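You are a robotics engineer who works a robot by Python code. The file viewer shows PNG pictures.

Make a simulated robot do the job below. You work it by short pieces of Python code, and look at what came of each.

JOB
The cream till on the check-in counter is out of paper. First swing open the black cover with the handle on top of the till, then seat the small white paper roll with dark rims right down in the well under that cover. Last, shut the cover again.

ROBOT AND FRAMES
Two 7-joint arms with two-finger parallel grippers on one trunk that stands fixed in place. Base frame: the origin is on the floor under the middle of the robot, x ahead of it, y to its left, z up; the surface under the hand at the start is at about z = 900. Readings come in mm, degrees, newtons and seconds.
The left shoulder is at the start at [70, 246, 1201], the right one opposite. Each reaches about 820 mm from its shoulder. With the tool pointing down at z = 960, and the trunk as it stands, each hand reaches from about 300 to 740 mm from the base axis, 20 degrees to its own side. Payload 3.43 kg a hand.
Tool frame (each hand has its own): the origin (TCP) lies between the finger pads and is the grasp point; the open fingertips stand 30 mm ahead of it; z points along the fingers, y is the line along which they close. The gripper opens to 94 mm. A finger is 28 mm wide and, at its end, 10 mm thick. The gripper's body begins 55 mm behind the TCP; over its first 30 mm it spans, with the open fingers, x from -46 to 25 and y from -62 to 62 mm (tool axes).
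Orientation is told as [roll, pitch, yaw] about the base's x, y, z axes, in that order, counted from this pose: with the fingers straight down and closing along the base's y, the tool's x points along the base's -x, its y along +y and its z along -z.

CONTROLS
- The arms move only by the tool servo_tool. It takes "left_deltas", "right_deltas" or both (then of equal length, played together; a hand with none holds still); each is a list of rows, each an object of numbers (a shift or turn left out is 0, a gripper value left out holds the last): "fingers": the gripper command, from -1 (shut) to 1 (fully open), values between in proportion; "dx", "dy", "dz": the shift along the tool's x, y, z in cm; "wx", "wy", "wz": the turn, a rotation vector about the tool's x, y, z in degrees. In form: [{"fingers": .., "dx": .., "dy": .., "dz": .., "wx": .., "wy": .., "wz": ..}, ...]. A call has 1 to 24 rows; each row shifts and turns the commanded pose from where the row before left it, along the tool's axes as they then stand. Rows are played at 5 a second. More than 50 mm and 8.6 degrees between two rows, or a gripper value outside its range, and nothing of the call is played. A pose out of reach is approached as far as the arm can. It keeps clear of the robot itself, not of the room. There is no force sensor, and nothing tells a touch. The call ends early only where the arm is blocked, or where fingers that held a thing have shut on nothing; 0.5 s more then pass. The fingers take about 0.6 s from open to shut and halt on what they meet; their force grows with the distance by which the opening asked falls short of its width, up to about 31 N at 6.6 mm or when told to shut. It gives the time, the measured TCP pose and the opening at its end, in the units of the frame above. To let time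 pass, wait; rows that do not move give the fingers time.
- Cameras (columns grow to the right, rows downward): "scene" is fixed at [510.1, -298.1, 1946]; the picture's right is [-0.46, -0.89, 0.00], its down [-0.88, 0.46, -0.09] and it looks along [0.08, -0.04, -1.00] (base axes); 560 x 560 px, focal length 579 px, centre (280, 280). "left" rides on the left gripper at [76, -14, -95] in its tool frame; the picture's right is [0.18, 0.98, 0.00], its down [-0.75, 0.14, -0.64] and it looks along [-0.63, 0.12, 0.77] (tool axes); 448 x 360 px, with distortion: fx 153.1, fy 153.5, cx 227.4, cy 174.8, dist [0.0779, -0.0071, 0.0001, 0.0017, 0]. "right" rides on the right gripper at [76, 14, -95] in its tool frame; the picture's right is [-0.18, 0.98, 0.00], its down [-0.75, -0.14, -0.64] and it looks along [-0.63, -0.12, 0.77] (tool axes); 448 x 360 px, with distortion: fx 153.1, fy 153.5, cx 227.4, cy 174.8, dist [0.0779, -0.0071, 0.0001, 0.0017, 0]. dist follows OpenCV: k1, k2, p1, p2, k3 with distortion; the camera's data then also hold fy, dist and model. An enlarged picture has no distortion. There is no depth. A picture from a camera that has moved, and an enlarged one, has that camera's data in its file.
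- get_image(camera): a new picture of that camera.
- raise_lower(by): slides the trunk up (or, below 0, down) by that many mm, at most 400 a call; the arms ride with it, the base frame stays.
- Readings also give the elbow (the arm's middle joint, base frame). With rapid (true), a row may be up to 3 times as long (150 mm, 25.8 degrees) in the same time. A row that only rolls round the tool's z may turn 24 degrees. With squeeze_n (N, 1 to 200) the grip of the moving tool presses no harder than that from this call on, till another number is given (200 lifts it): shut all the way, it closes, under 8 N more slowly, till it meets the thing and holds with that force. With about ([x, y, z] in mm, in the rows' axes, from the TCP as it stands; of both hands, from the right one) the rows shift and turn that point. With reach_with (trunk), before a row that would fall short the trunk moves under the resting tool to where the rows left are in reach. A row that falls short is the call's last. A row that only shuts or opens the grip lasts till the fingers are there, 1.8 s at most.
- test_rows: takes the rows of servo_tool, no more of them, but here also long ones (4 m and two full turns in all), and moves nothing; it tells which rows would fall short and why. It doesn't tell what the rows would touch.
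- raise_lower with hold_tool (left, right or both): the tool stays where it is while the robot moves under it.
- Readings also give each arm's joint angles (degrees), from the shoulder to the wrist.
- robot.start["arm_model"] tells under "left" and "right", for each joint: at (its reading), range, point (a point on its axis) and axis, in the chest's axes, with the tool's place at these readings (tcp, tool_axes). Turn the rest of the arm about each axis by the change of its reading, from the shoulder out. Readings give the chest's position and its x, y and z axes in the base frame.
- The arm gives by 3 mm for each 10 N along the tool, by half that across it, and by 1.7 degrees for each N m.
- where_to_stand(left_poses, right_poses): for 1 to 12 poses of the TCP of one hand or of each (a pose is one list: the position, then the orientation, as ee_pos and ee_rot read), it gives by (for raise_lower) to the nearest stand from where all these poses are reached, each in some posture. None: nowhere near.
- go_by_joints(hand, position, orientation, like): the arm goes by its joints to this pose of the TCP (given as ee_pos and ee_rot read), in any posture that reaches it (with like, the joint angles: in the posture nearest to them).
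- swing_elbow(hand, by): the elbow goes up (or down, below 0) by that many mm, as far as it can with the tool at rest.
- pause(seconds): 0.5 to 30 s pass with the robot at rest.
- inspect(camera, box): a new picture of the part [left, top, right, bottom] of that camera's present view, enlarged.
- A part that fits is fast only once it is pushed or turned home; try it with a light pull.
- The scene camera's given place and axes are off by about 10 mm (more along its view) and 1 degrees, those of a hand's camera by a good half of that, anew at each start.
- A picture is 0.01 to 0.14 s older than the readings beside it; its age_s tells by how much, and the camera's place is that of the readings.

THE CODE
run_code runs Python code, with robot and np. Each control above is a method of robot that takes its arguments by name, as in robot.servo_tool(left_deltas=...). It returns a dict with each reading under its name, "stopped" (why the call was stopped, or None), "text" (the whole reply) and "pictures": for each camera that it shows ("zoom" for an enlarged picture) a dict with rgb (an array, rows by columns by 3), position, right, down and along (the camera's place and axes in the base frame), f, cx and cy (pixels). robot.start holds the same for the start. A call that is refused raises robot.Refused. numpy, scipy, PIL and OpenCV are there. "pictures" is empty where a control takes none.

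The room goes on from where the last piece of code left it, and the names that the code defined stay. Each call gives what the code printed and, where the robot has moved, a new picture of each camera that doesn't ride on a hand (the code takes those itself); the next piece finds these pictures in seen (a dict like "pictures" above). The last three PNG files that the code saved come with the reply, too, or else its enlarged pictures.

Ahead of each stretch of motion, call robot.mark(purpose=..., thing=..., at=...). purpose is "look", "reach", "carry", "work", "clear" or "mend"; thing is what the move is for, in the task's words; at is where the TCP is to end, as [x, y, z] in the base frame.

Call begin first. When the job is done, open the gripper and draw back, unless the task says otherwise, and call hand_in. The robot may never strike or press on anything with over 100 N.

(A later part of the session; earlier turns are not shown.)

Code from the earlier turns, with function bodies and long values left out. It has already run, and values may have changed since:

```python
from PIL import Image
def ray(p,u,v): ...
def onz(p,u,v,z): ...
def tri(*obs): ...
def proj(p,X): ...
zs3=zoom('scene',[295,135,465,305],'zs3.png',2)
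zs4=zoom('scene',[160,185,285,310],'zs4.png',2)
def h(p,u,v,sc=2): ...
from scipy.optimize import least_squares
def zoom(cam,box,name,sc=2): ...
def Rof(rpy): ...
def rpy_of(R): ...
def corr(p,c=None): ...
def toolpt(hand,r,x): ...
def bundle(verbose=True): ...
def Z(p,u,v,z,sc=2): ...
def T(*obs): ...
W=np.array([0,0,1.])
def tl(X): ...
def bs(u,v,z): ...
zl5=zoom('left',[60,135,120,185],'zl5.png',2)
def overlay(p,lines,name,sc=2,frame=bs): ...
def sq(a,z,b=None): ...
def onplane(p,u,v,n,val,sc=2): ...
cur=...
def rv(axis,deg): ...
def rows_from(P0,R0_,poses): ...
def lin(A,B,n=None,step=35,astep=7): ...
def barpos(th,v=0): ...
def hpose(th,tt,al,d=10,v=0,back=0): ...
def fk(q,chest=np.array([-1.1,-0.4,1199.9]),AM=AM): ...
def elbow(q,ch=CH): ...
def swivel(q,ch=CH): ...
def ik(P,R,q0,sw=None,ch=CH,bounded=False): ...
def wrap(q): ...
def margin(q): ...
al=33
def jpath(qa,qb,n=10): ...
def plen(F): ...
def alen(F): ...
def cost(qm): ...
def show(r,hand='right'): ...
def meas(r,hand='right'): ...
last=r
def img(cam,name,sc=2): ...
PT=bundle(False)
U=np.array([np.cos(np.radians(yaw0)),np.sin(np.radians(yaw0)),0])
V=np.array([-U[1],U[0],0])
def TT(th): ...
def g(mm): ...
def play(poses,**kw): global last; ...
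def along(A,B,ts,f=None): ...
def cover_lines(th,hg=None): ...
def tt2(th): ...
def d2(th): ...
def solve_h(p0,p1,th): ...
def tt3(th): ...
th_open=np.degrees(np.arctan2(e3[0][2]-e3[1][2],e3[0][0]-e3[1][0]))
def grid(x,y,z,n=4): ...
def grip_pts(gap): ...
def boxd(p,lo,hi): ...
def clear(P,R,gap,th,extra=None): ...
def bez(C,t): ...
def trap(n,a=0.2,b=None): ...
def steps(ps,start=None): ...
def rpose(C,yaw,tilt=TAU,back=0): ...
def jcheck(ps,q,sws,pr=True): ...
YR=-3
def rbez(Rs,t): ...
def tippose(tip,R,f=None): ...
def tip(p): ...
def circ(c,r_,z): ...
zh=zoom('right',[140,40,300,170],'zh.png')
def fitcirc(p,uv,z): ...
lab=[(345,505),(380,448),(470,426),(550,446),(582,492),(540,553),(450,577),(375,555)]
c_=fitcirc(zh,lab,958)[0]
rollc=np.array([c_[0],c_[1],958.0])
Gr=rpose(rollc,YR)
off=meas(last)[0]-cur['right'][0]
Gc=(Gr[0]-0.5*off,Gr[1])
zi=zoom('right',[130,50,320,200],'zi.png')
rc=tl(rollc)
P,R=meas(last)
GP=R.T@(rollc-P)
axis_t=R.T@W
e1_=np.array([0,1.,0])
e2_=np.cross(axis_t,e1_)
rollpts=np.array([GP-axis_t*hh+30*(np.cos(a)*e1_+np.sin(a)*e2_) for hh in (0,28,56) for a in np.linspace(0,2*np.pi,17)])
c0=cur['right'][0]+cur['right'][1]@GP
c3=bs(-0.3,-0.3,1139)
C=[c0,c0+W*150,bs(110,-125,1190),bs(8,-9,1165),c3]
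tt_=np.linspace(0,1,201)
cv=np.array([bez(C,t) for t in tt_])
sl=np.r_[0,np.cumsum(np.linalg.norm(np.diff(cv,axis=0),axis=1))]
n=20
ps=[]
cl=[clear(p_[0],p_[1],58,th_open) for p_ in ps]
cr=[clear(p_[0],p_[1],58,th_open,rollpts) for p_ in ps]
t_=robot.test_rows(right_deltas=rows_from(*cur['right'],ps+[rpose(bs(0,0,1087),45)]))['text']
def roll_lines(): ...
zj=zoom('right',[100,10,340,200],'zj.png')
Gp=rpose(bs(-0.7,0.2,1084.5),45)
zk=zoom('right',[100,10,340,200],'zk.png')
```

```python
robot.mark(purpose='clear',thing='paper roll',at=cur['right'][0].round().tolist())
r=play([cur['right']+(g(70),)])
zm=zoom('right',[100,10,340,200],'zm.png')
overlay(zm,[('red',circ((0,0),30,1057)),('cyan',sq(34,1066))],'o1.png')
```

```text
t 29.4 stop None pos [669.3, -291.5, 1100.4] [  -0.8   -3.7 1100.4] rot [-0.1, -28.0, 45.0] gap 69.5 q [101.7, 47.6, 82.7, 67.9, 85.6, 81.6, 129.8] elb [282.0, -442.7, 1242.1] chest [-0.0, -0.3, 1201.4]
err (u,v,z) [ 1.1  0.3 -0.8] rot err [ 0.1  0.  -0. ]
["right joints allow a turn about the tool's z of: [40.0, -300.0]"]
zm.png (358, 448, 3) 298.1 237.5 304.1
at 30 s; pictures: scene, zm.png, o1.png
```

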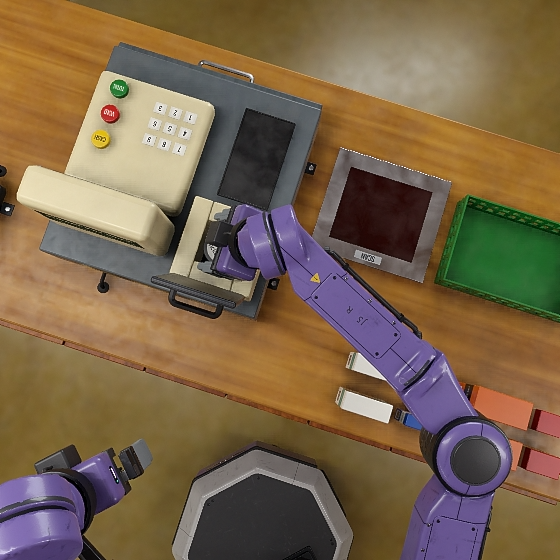

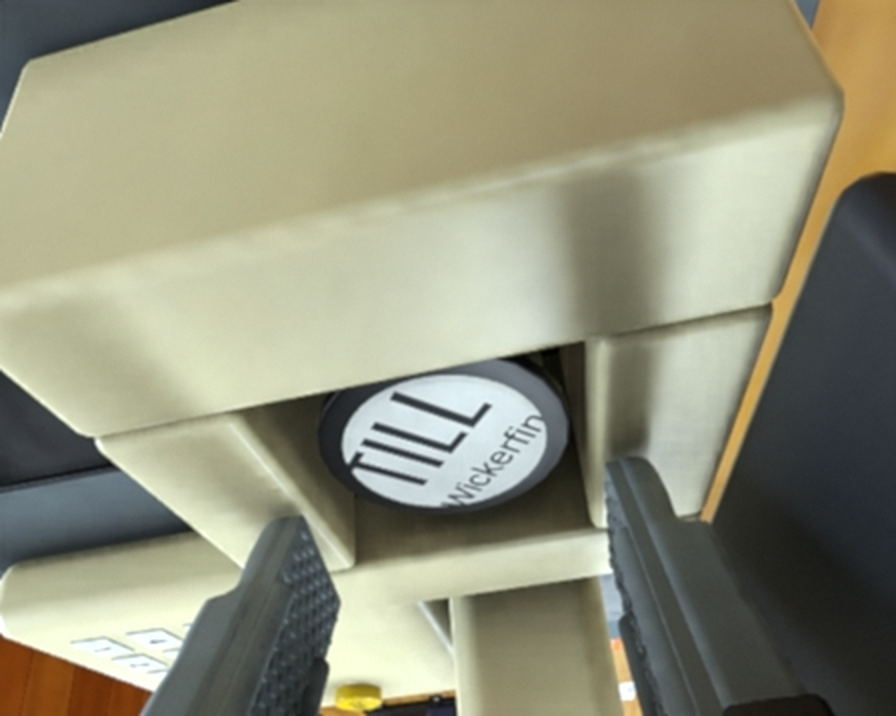

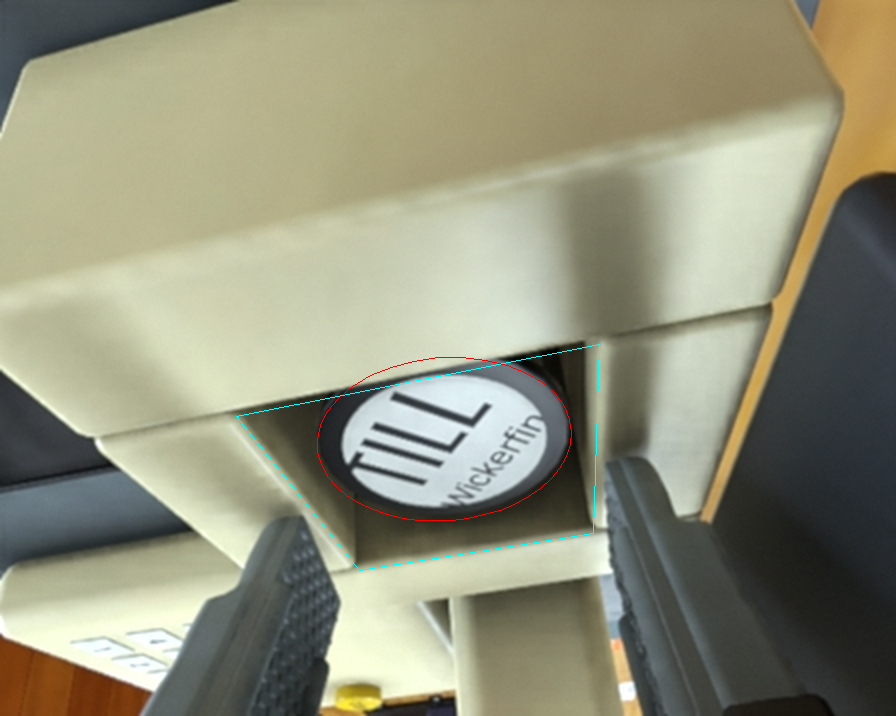

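```python
print(fitcirc(zm,[(341,442),(375,392),(450,374),(520,390),(548,432),(515,484),(440,508),(370,490)],1056))
from scipy.interpolate import CubicSpline
TC=75
Gh=hpose(100,TC,al,d=9.5)
A=cur['right'];zh_=Gh[1][:,2]
way=[tip(A),tip(A)+W*18-V*14+U*1,bs(-6,-62,1130),bs(-42,-98,1138),bs(-92,-96,1141),bs(-128,-60,1143),tip(Gh)-zh_*30-V*3,tip(Gh)-zh_*14,tip(Gh)]
dd=np.r_[0,np.cumsum(np.linalg.norm(np.diff(way,axis=0),axis=1))];sp=CubicSpline(dd,way,bc_type='natural');print(dd.round())
n=20;ps=[]
for s1 in trap(n,0.15,0.35):
    s_mm=s1*dd[-1];x=np.clip((s_mm-45)/(dd[6]-45),0,1);x=0.65*x+0.35*x*x*(3-2*x)
    Rr=rv(V,-TC*x)@rv(U,28+(al-28)*min(1,s_mm/80))@np.stack([-V,-U,-W],1)
    ps.append(tippose(sp(s_mm),Rr,g(np.interp(s_mm,[10,80],[70,28]))))
print(steps(ps))
for p_ in ps: print(tl(tip(p_)),clear(p_[0],p_[1],(p_[2]+1)/2*94.3,th_open))
qn=np.array(last['right_joint angles'])
_=jcheck(ps,qn,np.linspace(swivel(qn),85,n))
print(robot.test_rows(right_deltas=rows_from(*cur['right'],ps))['text'])
```

```text
(array([ 672.3, -289.8,   24.6]), np.float64(0.54))
[  0.  23.  88. 139. 189. 240. 284. 301. 315.]
([4, 11, 18, 22, 22, 22, 23, 23, 24, 24, 23, 22, 23, 21, 17, 13, 11, 8, 4, 1], [0.2, 0.7, 1.1, 2.1, 5.4, 6.2, 6.9, 7.4, 7.7, 7.8, 7.6, 7.2, 6.7, 5.5, 4.0, 1.2, 0.0, 0.0, 0.0, 0.0])
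[  -1.7    5.7 1082. ] {'cover': 13, 'handle': 29, 'hous': 4, 'base': 66, 'tower': 69, 'boxes': 183}
[  -1.3   -0.5 1090.4] {'cover': 16, 'handle': 31, 'hous': 12, 'base': 75, 'tower': 75, 'boxes': 183}
[  -0.4  -12.6 1103.3] {'cover': 24, 'handle': 37, 'hous': 25, 'base': 87, 'tower': 87, 'boxes': 184}
[   0.2  -30.  1115.8] {'cover': 33, 'handle': 43, 'hous': 36, 'base': 99, 'tower': 105, 'boxes': 181}
[  -1.9  -49.1 1125.3] {'cover': 31, 'handle': 47, 'hous': 44, 'base': 106, 'tower': 124, 'boxes': 173}
[  -9.   -68.1 1131.8] {'cover': 28, 'handle': 48, 'hous': 50, 'base': 110, 'tower': 143, 'boxes': 165}
[ -22.   -85.  1135.6] {'cover': 29, 'handle': 47, 'hous': 58, 'base': 112, 'tower': 160, 'boxes': 157}
[ -39.5  -97.  1137.8] {'cover': 26, 'handle': 47, 'hous': 64, 'base': 114, 'tower': 172, 'boxes': 150}
[ -60.2 -101.8 1139.3] {'cover': 29, 'handle': 48, 'hous': 67, 'base': 115, 'tower': 177, 'boxes': 145}
[ -81.6  -99.6 1140.5] {'cover': 27, 'handle': 46, 'hous': 71, 'base': 114, 'tower': 176, 'boxes': 140}
[-101.3  -91.2 1141.5] {'cover': 18, 'handle': 38, 'hous': 74, 'base': 114, 'tower': 173, 'boxes': 136}
[-117.4  -77.4 1142.4] {'cover': 20, 'handle': 29, 'hous': 78, 'base': 116, 'tower': 166, 'boxes': 134}
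[-128.6  -58.6 1143. ] {'cover': 23, 'handle': 22, 'hous': 81, 'base': 119, 'tower': 155, 'boxes': 136}
[-133.1  -38.1 1142.9] {'cover': 27, 'handle': 16, 'hous': 82, 'base': 120, 'tower': 142, 'boxes': 142}
[-130.5  -21.7 1141.7] {'cover': 25, 'handle': 12, 'hous': 78, 'base': 117, 'tower': 129, 'boxes': 145}
[-122.8  -11.3 1139.6] {'cover': 19, 'handle': 7, 'hous': 71, 'base': 113, 'tower': 116, 'boxes': 146}
[-114.5   -4.9 1137.4] {'cover': 11, 'handle': 7, 'hous': 63, 'base': 109, 'tower': 106, 'boxes': 147}
[-108.4   -0.8 1135.8] {'cover': 5, 'handle': 7, 'hous': 58, 'base': 106, 'tower': 99, 'boxes': 148}
[-104.8    1.7 1134.8] {'cover': 2, 'handle': 7, 'hous': 55, 'base': 105, 'tower': 95, 'boxes': 149}
[-103.6    2.5 1134.5] {'cover': 1, 'handle': 7, 'hous': 54, 'base': 104, 'tower': 93, 'boxes': 149}
[  -1.7   -6.1 1104. ] [102.  48.  83.  68.  86.  82. 130.] 0.0 42 elb [ 280. -442. 1242.] wr [ 603. -356. 1271.]
[  -1.3  -12.6 1112.3] [104.  49.  82.  69.  87.  82. 130.] 0.0 42 elb [ 275. -447. 1245.] wr [ 598. -362. 1279.]
[  -0.4  -25.1 1124.9] [106.  52.  80.  72.  88.  82. 129.] 0.0 43 elb [ 264. -456. 1251.] wr [ 587. -374. 1289.]
[  -0.4  -42.9 1137.2] [109.  56.  78.  76.  89.  80. 130.] 0.0 42 elb [ 247. -470. 1256.] wr [ 569. -386. 1299.]
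[  -4.4  -62.5 1146.2] [114.  61.  75.  84.  87.  76. 133.] 0.0 39 elb [ 221. -487. 1259.] wr [ 539. -389. 1305.]
[ -13.7  -81.7 1152.2] [120.  67.  70.  94.  82.  73. 136.] 0.0 36 elb [ 195. -502. 1261.] wr [ 506. -385. 1307.]
[ -29.1  -98.6 1155.3] [128.  72.  63. 104.  75.  70. 142.] 0.0 30 elb [ 169. -513. 1260.] wr [ 470. -373. 1305.]
[ -49.2 -110.6 1156.4] [136.  76.  55. 113.  65.  69. 148.] 0.0 24 elb [ 146. -521. 1257.] wr [ 434. -354. 1298.]
[ -72.2 -115.4 1156.4] [143.  79.  50. 123.  54.  69. 154.] 0.0 18 elb [ 132. -526. 1252.] wr [ 402. -328. 1287.]
[ -95.8 -113.2 1155.8] [140.  80.  52. 130.  40.  73. 160.] 0.0 12 elb [ 131. -527. 1246.] wr [ 375. -298. 1273.]
[-117.5 -104.8 1154.9] [128.  79.  63. 136.  26.  78. 163.] 0.0 8 elb [ 142. -525. 1239.] wr [ 355. -267. 1256.]
[-135.1  -91.  1153.6] [114.  75.  74. 139.  12.  86. 165.] 0.0 5 elb [ 164. -520. 1234.] wr [ 344. -236. 1239.]
[-147.5  -72.2 1152.1] [105.  70.  79. 139.  -0.  93. 164.] 0.0 5 elb [ 193. -508. 1228.] wr [ 342. -208. 1221.]
[-152.8  -51.7 1150.2] [101.  64.  80. 137. -10.  98. 162.] 0.0 7 elb [ 219. -495. 1224.] wr [ 349. -185. 1205.]
[-150.6  -35.3 1147.6] [ 98.  60.  80. 134. -17. 100. 161.] 0.0 10 elb [ 236. -484. 1219.] wr [ 360. -173. 1192.]
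[-143.1  -24.9 1145. ] [ 97.  59.  80. 132. -18.  99. 162.] 0.0 10 elb [ 243. -479. 1217.] wr [ 372. -170. 1186.]
[-134.8  -18.5 1142.8] [ 97.  58.  80. 129. -18.  97. 162.] 0.0 10 elb [ 246. -477. 1216.] wr [ 382. -172. 1184.]
[-128.7  -14.4 1141.2] [ 97.  58.  80. 128. -17.  96. 163.] 0.0 9 elb [ 248. -476. 1216.] wr [ 389. -173. 1182.]
[-125.   -12.  1140.2] [ 97.  57.  80. 127. -17.  95. 163.] 0.0 9 elb [ 249. -475. 1216.] wr [ 394. -174. 1181.]
[-123.8  -11.2 1139.9] [ 97.  57.  80. 127. -17.  95. 163.] 0.0 9 elb [ 249. -475. 1216.] wr [ 395. -174. 1181.]
every row is in reach
at 30 s; pictures: scene
```

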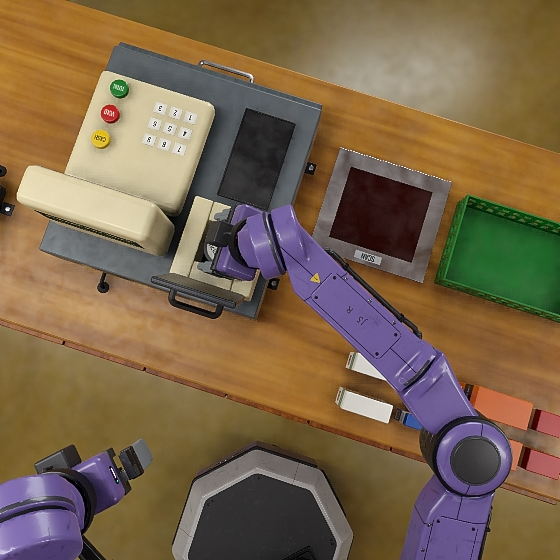

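```python
TC=79;DH=8.5
Gh=hpose(100,TC,al,d=DH);zh_=Gh[1][:,2]
way=[tip(A),tip(A)+W*18-V*14+U*1,bs(-6,-62,1130),bs(-42,-99,1138),bs(-92,-98,1141),bs(-128,-61,1142),tip(Gh)-zh_*30-V*3,tip(Gh)-zh_*14,tip(Gh)]
dd=np.r_[0,np.cumsum(np.linalg.norm(np.diff(way,axis=0),axis=1))];sp=CubicSpline(dd,way,bc_type='natural')
n=21;ps=[]
for s1 in trap(n,0.15,0.35):
    s_mm=s1*dd[-1];x=np.clip((s_mm-45)/(dd[6]-45),0,1);x=0.65*x+0.35*x*x*(3-2*x)
    Rr=rv(V,-TC*x)@rv(U,28+(al-28)*min(1,s_mm/80))@np.stack([-V,-U,-W],1)
    ps.append(tippose(sp(s_mm),Rr,g(np.interp(s_mm,[10,80],[70,26]))))
print(steps(ps))
cl=[clear(p_[0],p_[1],(p_[2]+1)/2*94.3,th_open) for p_ in ps];print([c_['handle'] for c_ in cl],[c_['cover'] for c_ in cl])
t_=robot.test_rows(right_deltas=rows_from(*cur['right'],ps))['text'];print(t_)
assert t_.startswith('every') and min(min(c_.values()) for c_ in cl)>=3
robot.mark(purpose='reach',thing='handle of the black cover',at=Gh[0].round().tolist())
r=play(ps)
zn=zoom('right',[80,0,400,250],'zn.png');overlay(zn,cover_lines(100),'zn.png')
zsn=zoom('scene',[140,185,285,330],'zsn.png')
```

```text
([3, 10, 16, 21, 21, 21, 22, 22, 23, 23, 22, 22, 21, 22, 19, 15, 12, 10, 7, 4, 1], [0.2, 0.6, 1.0, 1.5, 5.2, 6.0, 6.7, 7.3, 7.6, 7.8, 7.7, 7.5, 7.0, 6.4, 5.0, 3.6, 0.5, 0.0, 0.0, 0.0, 0.0])
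[29, 30, 36, 43, 47, 49, 49, 48, 49, 49, 44, 35, 25, 20, 13, 10, 6, 6, 6, 6, 6] [13, 15, 23, 32, 31, 27, 31, 27, 29, 30, 25, 19, 24, 26, 30, 27, 20, 12, 7, 4, 3]
every row is in reach
t 34.2 stop None pos [575.4, -212.7, 1139.5] [-122.9  -14.4 1139.5] rot [-80.7, -6.1, 77.8] gap 24.9 q [103.0, 56.6, 70.7, 127.6, -20.6, 95.3, 166.9] elb [252.5, -470.3, 1236.2] chest [-0.1, -0.3, 1202.1]
err (u,v,z) [ 2.  -2.7  0.6] rot err [-0.1 -0.3  0.1]
["right joints allow a turn about the tool's z of: [50.0, -290.0]"]
zn.png (358, 448, 3) 230.2 209.0 245.3
zsn.png (560, 560, 3) 2236.7 540.7 366.9
at 34 s; pictures: scene, zn.png, zsn.png
```

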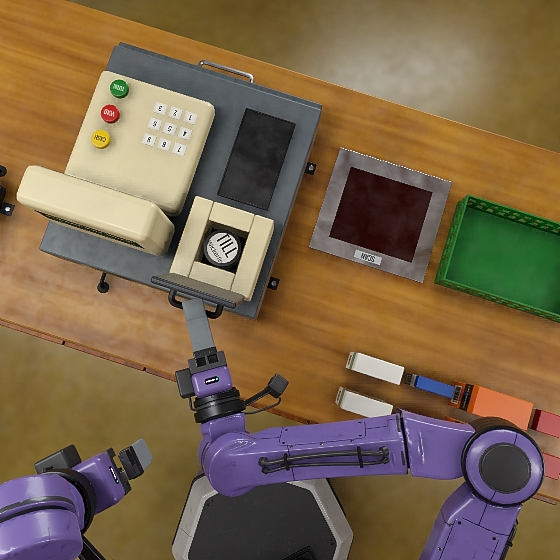

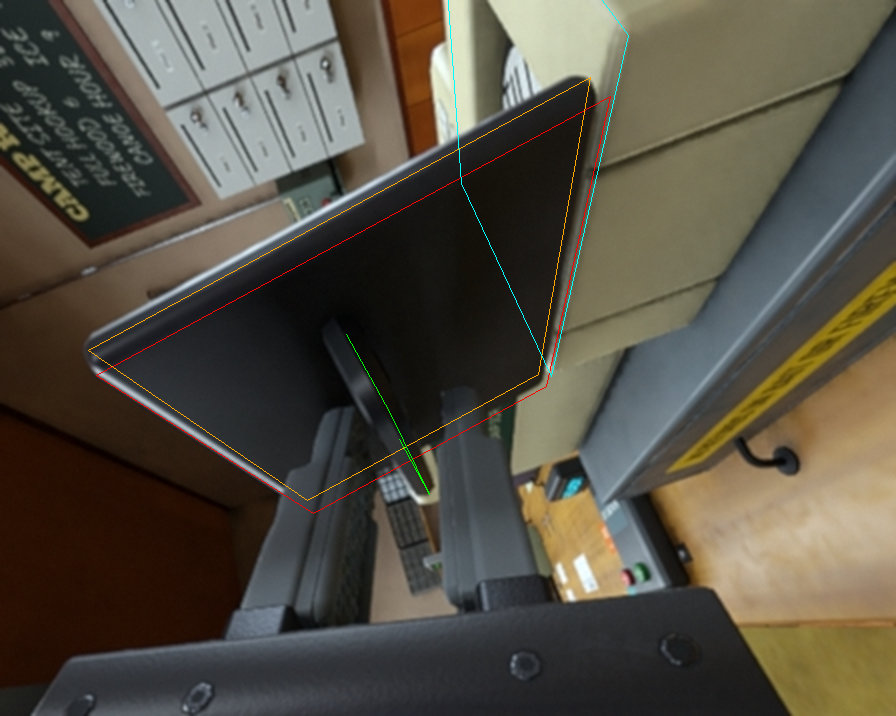

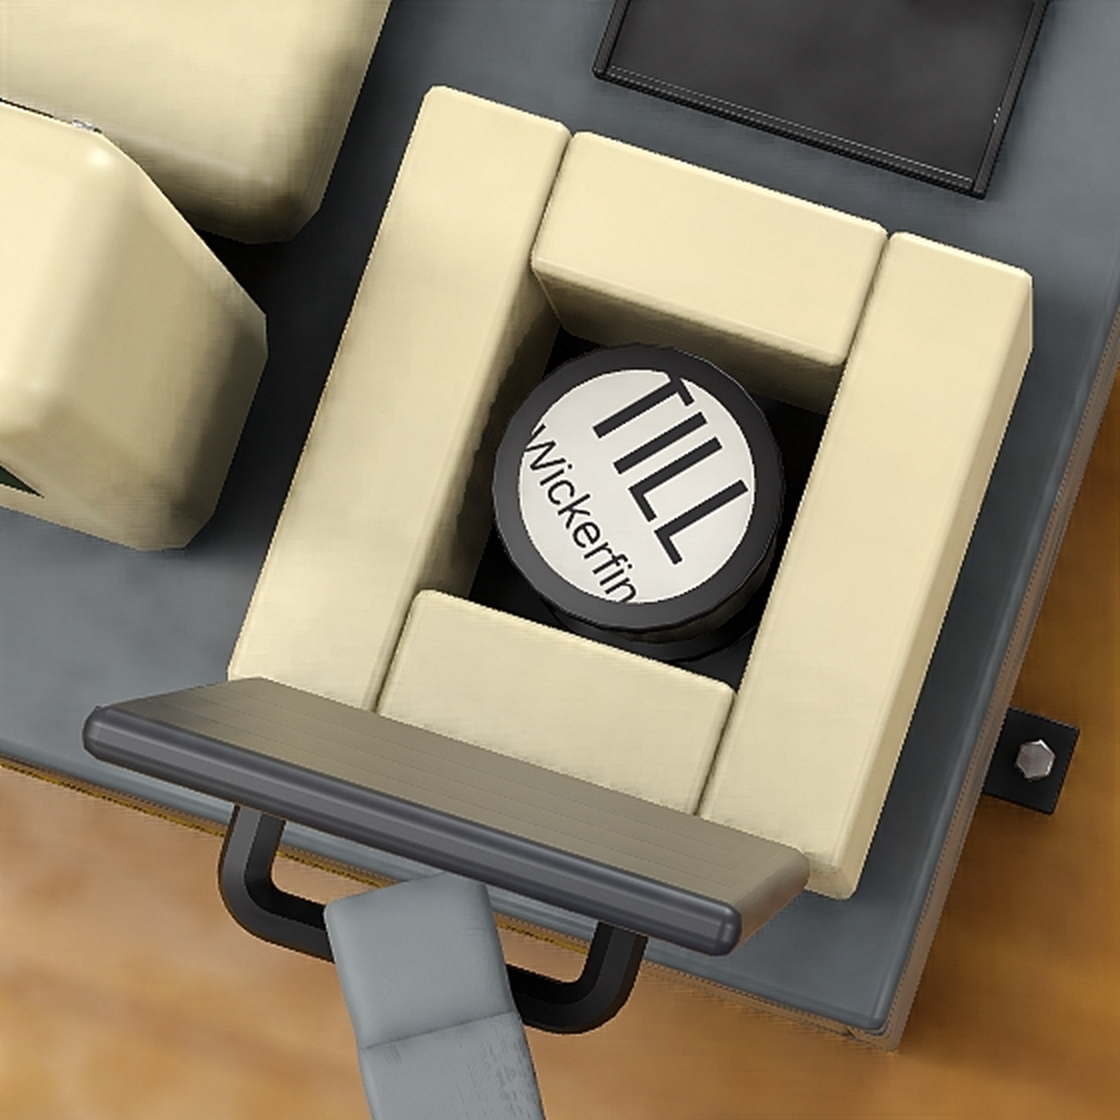

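```python
ths=100-101*trap(21,0.15,0.3)
ps=[hpose(th,5+(TC-5)*max(th,0)/100,al,d=DH+1.0*(100-th)/100) for th in ths]
print(steps(ps))
t_=robot.test_rows(right_deltas=rows_from(*cur['right'],ps))['text'];print(t_)
assert t_.startswith('every')
r=play([cur['right']+(-1,)],squeeze_n=18)
if 7<r['right_finger_gap']<13:
    robot.mark(purpose='work',thing='black cover (shut)',at=ps[-1][0].round().tolist())
    r=play(ps)
zo=zoom('right',[70,0,400,230],'zo.png');overlay(zo,cover_lines(0),'o1.png')
zlo=zoom('left',[60,135,120,185],'zlo.png')
```

```text
([2, 5, 8, 10, 10, 10, 10, 10, 9, 9, 9, 9, 9, 9, 9, 8, 7, 5, 4, 2, 1], [0.7, 2.2, 3.6, 4.6, 4.6, 4.6, 4.6, 4.6, 4.6, 4.6, 4.6, 4.6, 4.6, 4.6, 4.6, 4.0, 3.3, 2.5, 1.8, 0.7, 0.0])
every row is in reach
t 35.2 stop None pos [575.7, -213.0, 1139.4] [-122.5  -14.4 1139.4] rot [-80.7, -6.1, 77.8] gap 9.6 q [103.0, 56.6, 70.7, 127.6, -20.6, 95.2, 167.0] elb [248.7, -474.6, 1233.2] chest [0.1, -0.3, 1202.1]
err (u,v,z) [ 2.4 -2.7  0.5] rot err [-0.1 -0.3  0.1]
["right joints allow a turn about the tool's z of: [50.0, -290.0]"]
t 39.7 stop None pos [669.8, -304.1, 1121.4] [   8.5  -12.3 1121.4] rot [-5.8, -32.7, 48.3] gap 9.5 q [96.5, 52.5, 93.1, 73.1, 78.7, 79.6, 130.4] elb [267.8, -456.0, 1226.4] chest [-0.2, -0.2, 1201.0]
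err (u,v,z) [-0.6 -1.1  2. ] rot err [-0.2  0.2 -0.1]
["right joints allow a turn about the tool's z of: [40.0, -300.0]"]
zo.png (358, 448, 3) 224.1 215.7 249.9
zlo.png (358, 448, 3) 1140.2 1193.7 285.0
at 40 s; pictures: scene, zo.png, o1.png, zlo.png
```

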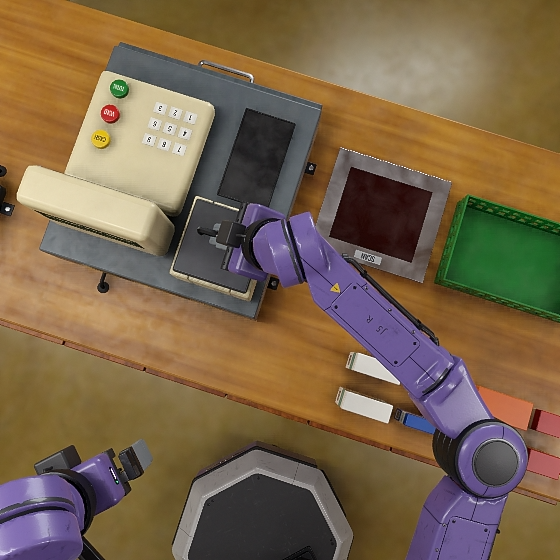

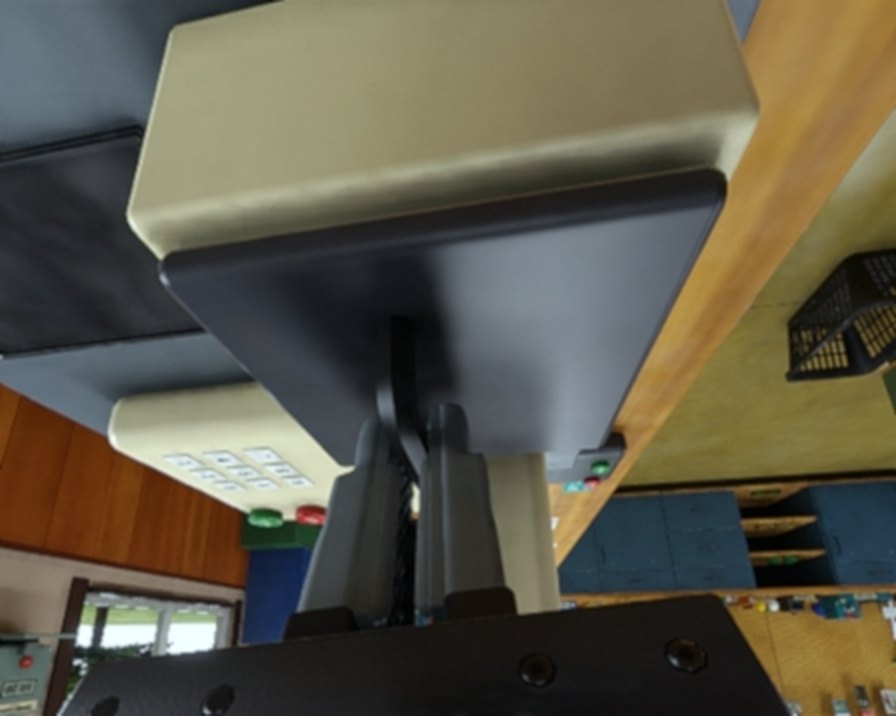

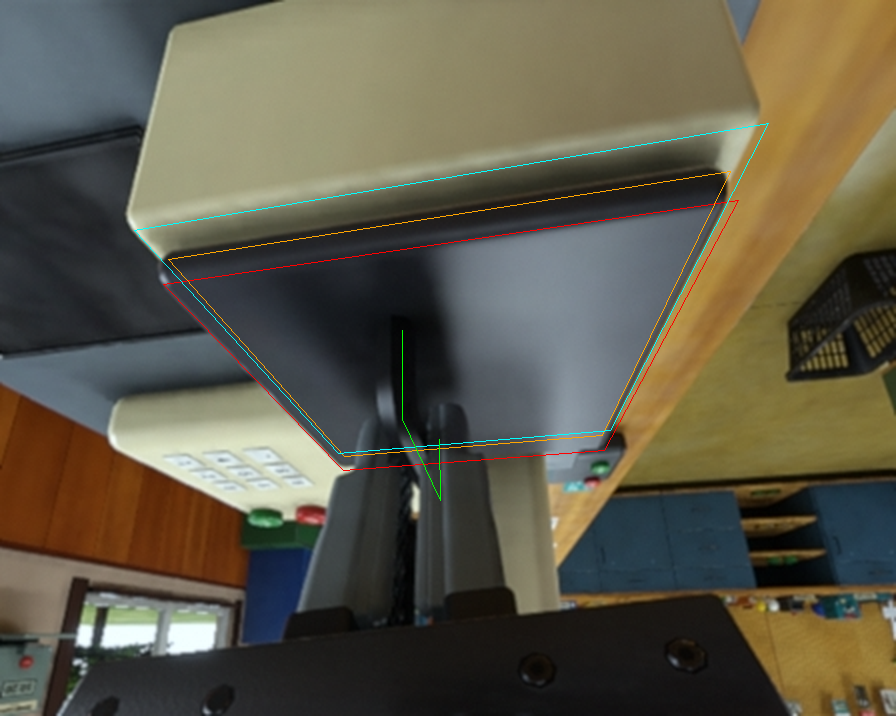

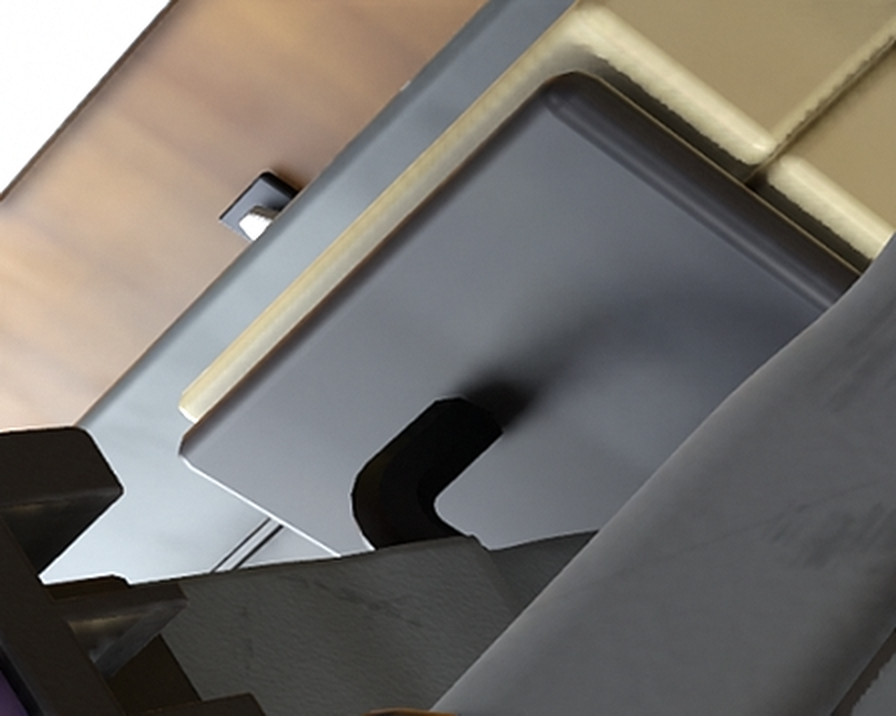

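```python
P,R=meas(last);A=(P,cur['right'][1])
E=(P-A[1][:,2]*150-V*40-U*15,A[1])
C=[P,P-A[1][:,2]*80,E[0]]
ps=[A+(g(34),),A+(g(34),)]+[(bez(C,s1),A[1],g(np.interp(s1,[0.1,0.7],[34,94.3]))) for s1 in trap(8,0.3,0.3)]
print(steps(ps),[min(clear(p_[0],p_[1],(p_[2]+1)/2*94.3,0).values()) for p_ in ps])
t_=robot.test_rows(right_deltas=rows_from(*cur['right'],ps))['text'];print(t_)
assert t_.startswith('every')
robot.mark(purpose='clear',thing='handle of the black cover',at=E[0].round().tolist())
r=play(ps)
zsq=zoom('scene',[160,185,285,310],'zsq.png',1)
zlq=zoom('left',[60,135,120,185],'zlq.png',1)
zq=zoom('right',[140,30,300,160],'zq.png');overlay(zq,cover_lines(0),'zq.png')
Image.fromarray(np.hstack([zs4['rgb'],zsq['rgb']])).save('cmp1.png')
Image.fromarray(np.hstack([zl5['rgb'],zlq['rgb']])).resize((1792,716),Image.LANCZOS).save('cmp2.png')
```

```text
([2, 0, 6, 18, 29, 31, 32, 33, 21, 7], [0.0, 0.0, 0.0, 0.0, 0.0, 0.0, 0.0, 0.0, 0.0, 0.0]) [8, 8, 11, 13, 31, 58, 88, 117, 136, 142]
every row is in reach
t 42.1 stop None pos [563.8, -374.0, 1246.9] [ -17.  -136.7 1246.9] rot [-6.0, -32.8, 48.2] gap 91.8 q [113.8, 69.1, 93.4, 86.3, 76.0, 101.3, 123.1] elb [191.2, -503.5, 1255.4] chest [-0.3, -0.8, 1202.3]
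err (u,v,z) [ 0.4 -2.7  0.2] rot err [0.1 0.1 0. ]
["right joints allow a turn about the tool's z of: [50.0, -290.0]"]
zsq.png (560, 560, 3) 2594.6 537.6 425.6
zlq.png (358, 448, 3) 1140.2 1193.7 285.0
zq.png (358, 448, 3) 437.4 244.4 394.9
at 42 s; pictures: scene, zq.png, cmp1.png, cmp2.png
```

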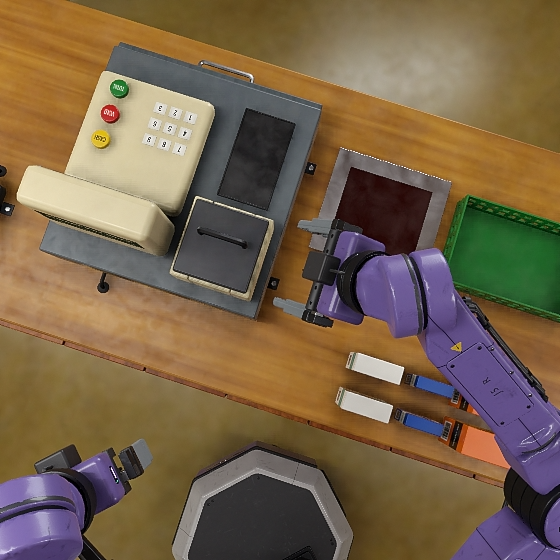

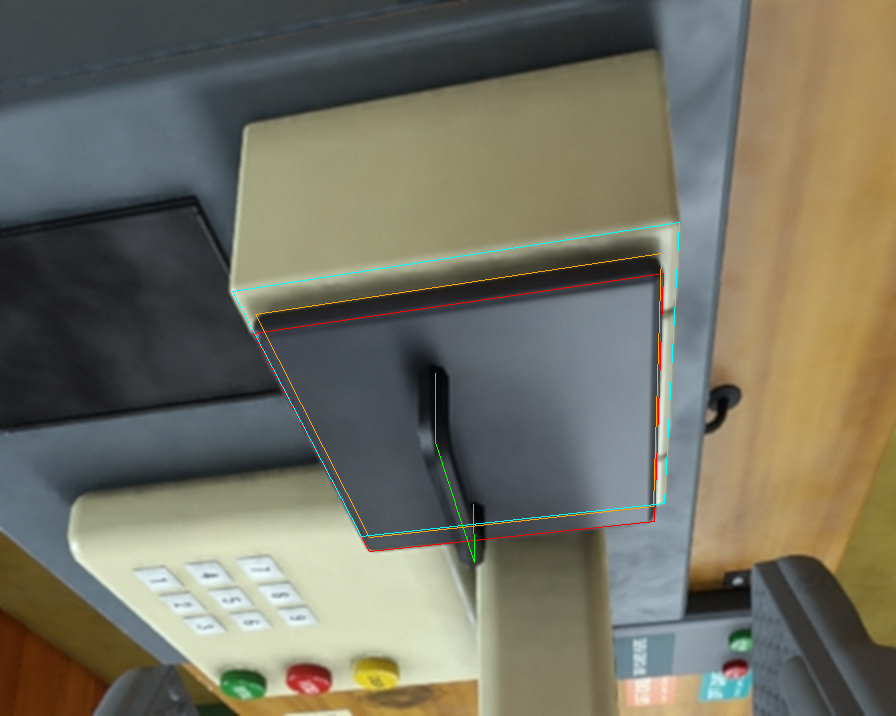

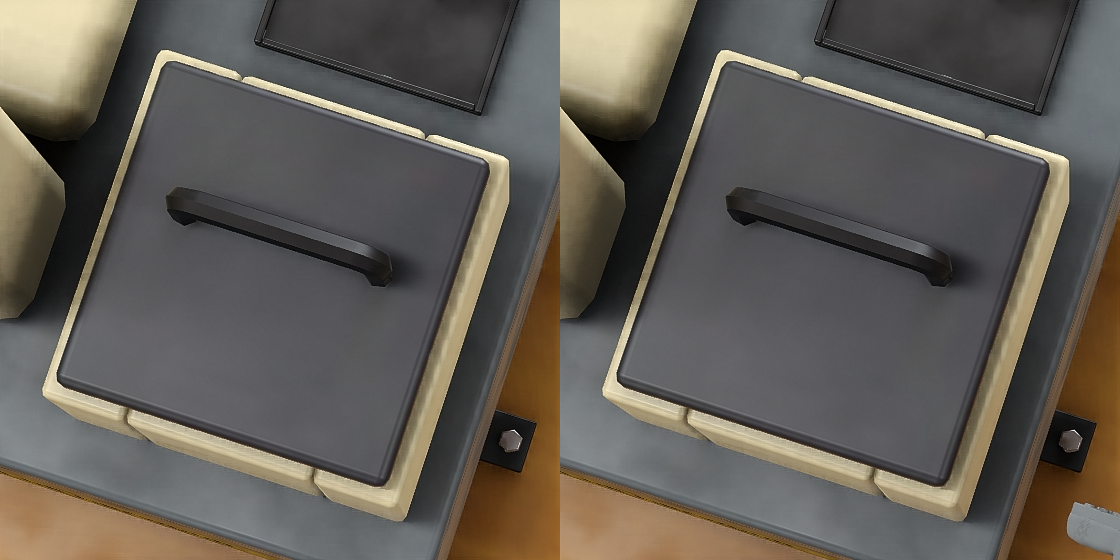

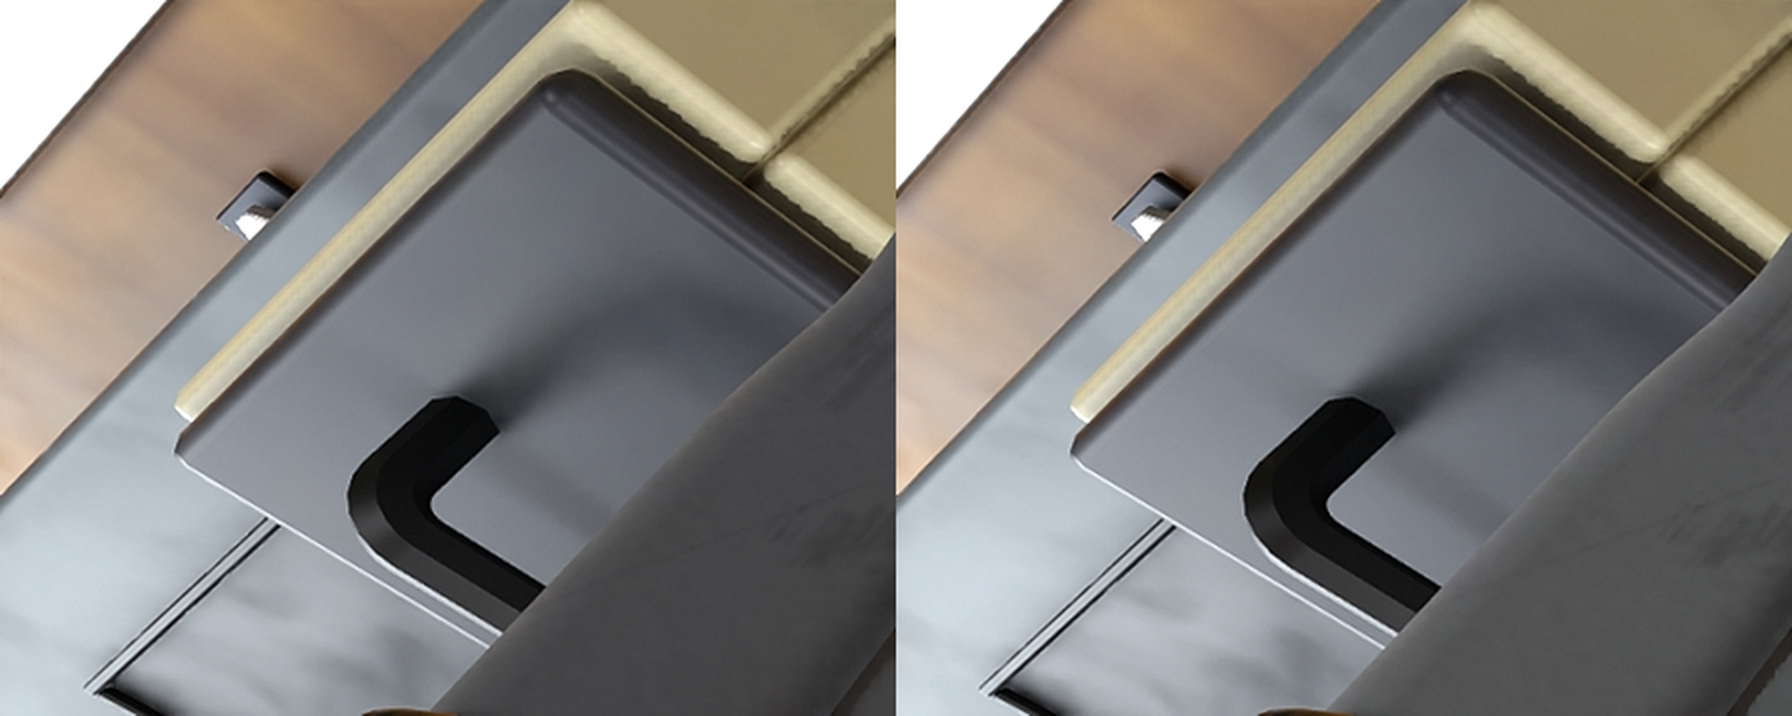

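Request:
hand_in()

```text
Handed in.
```

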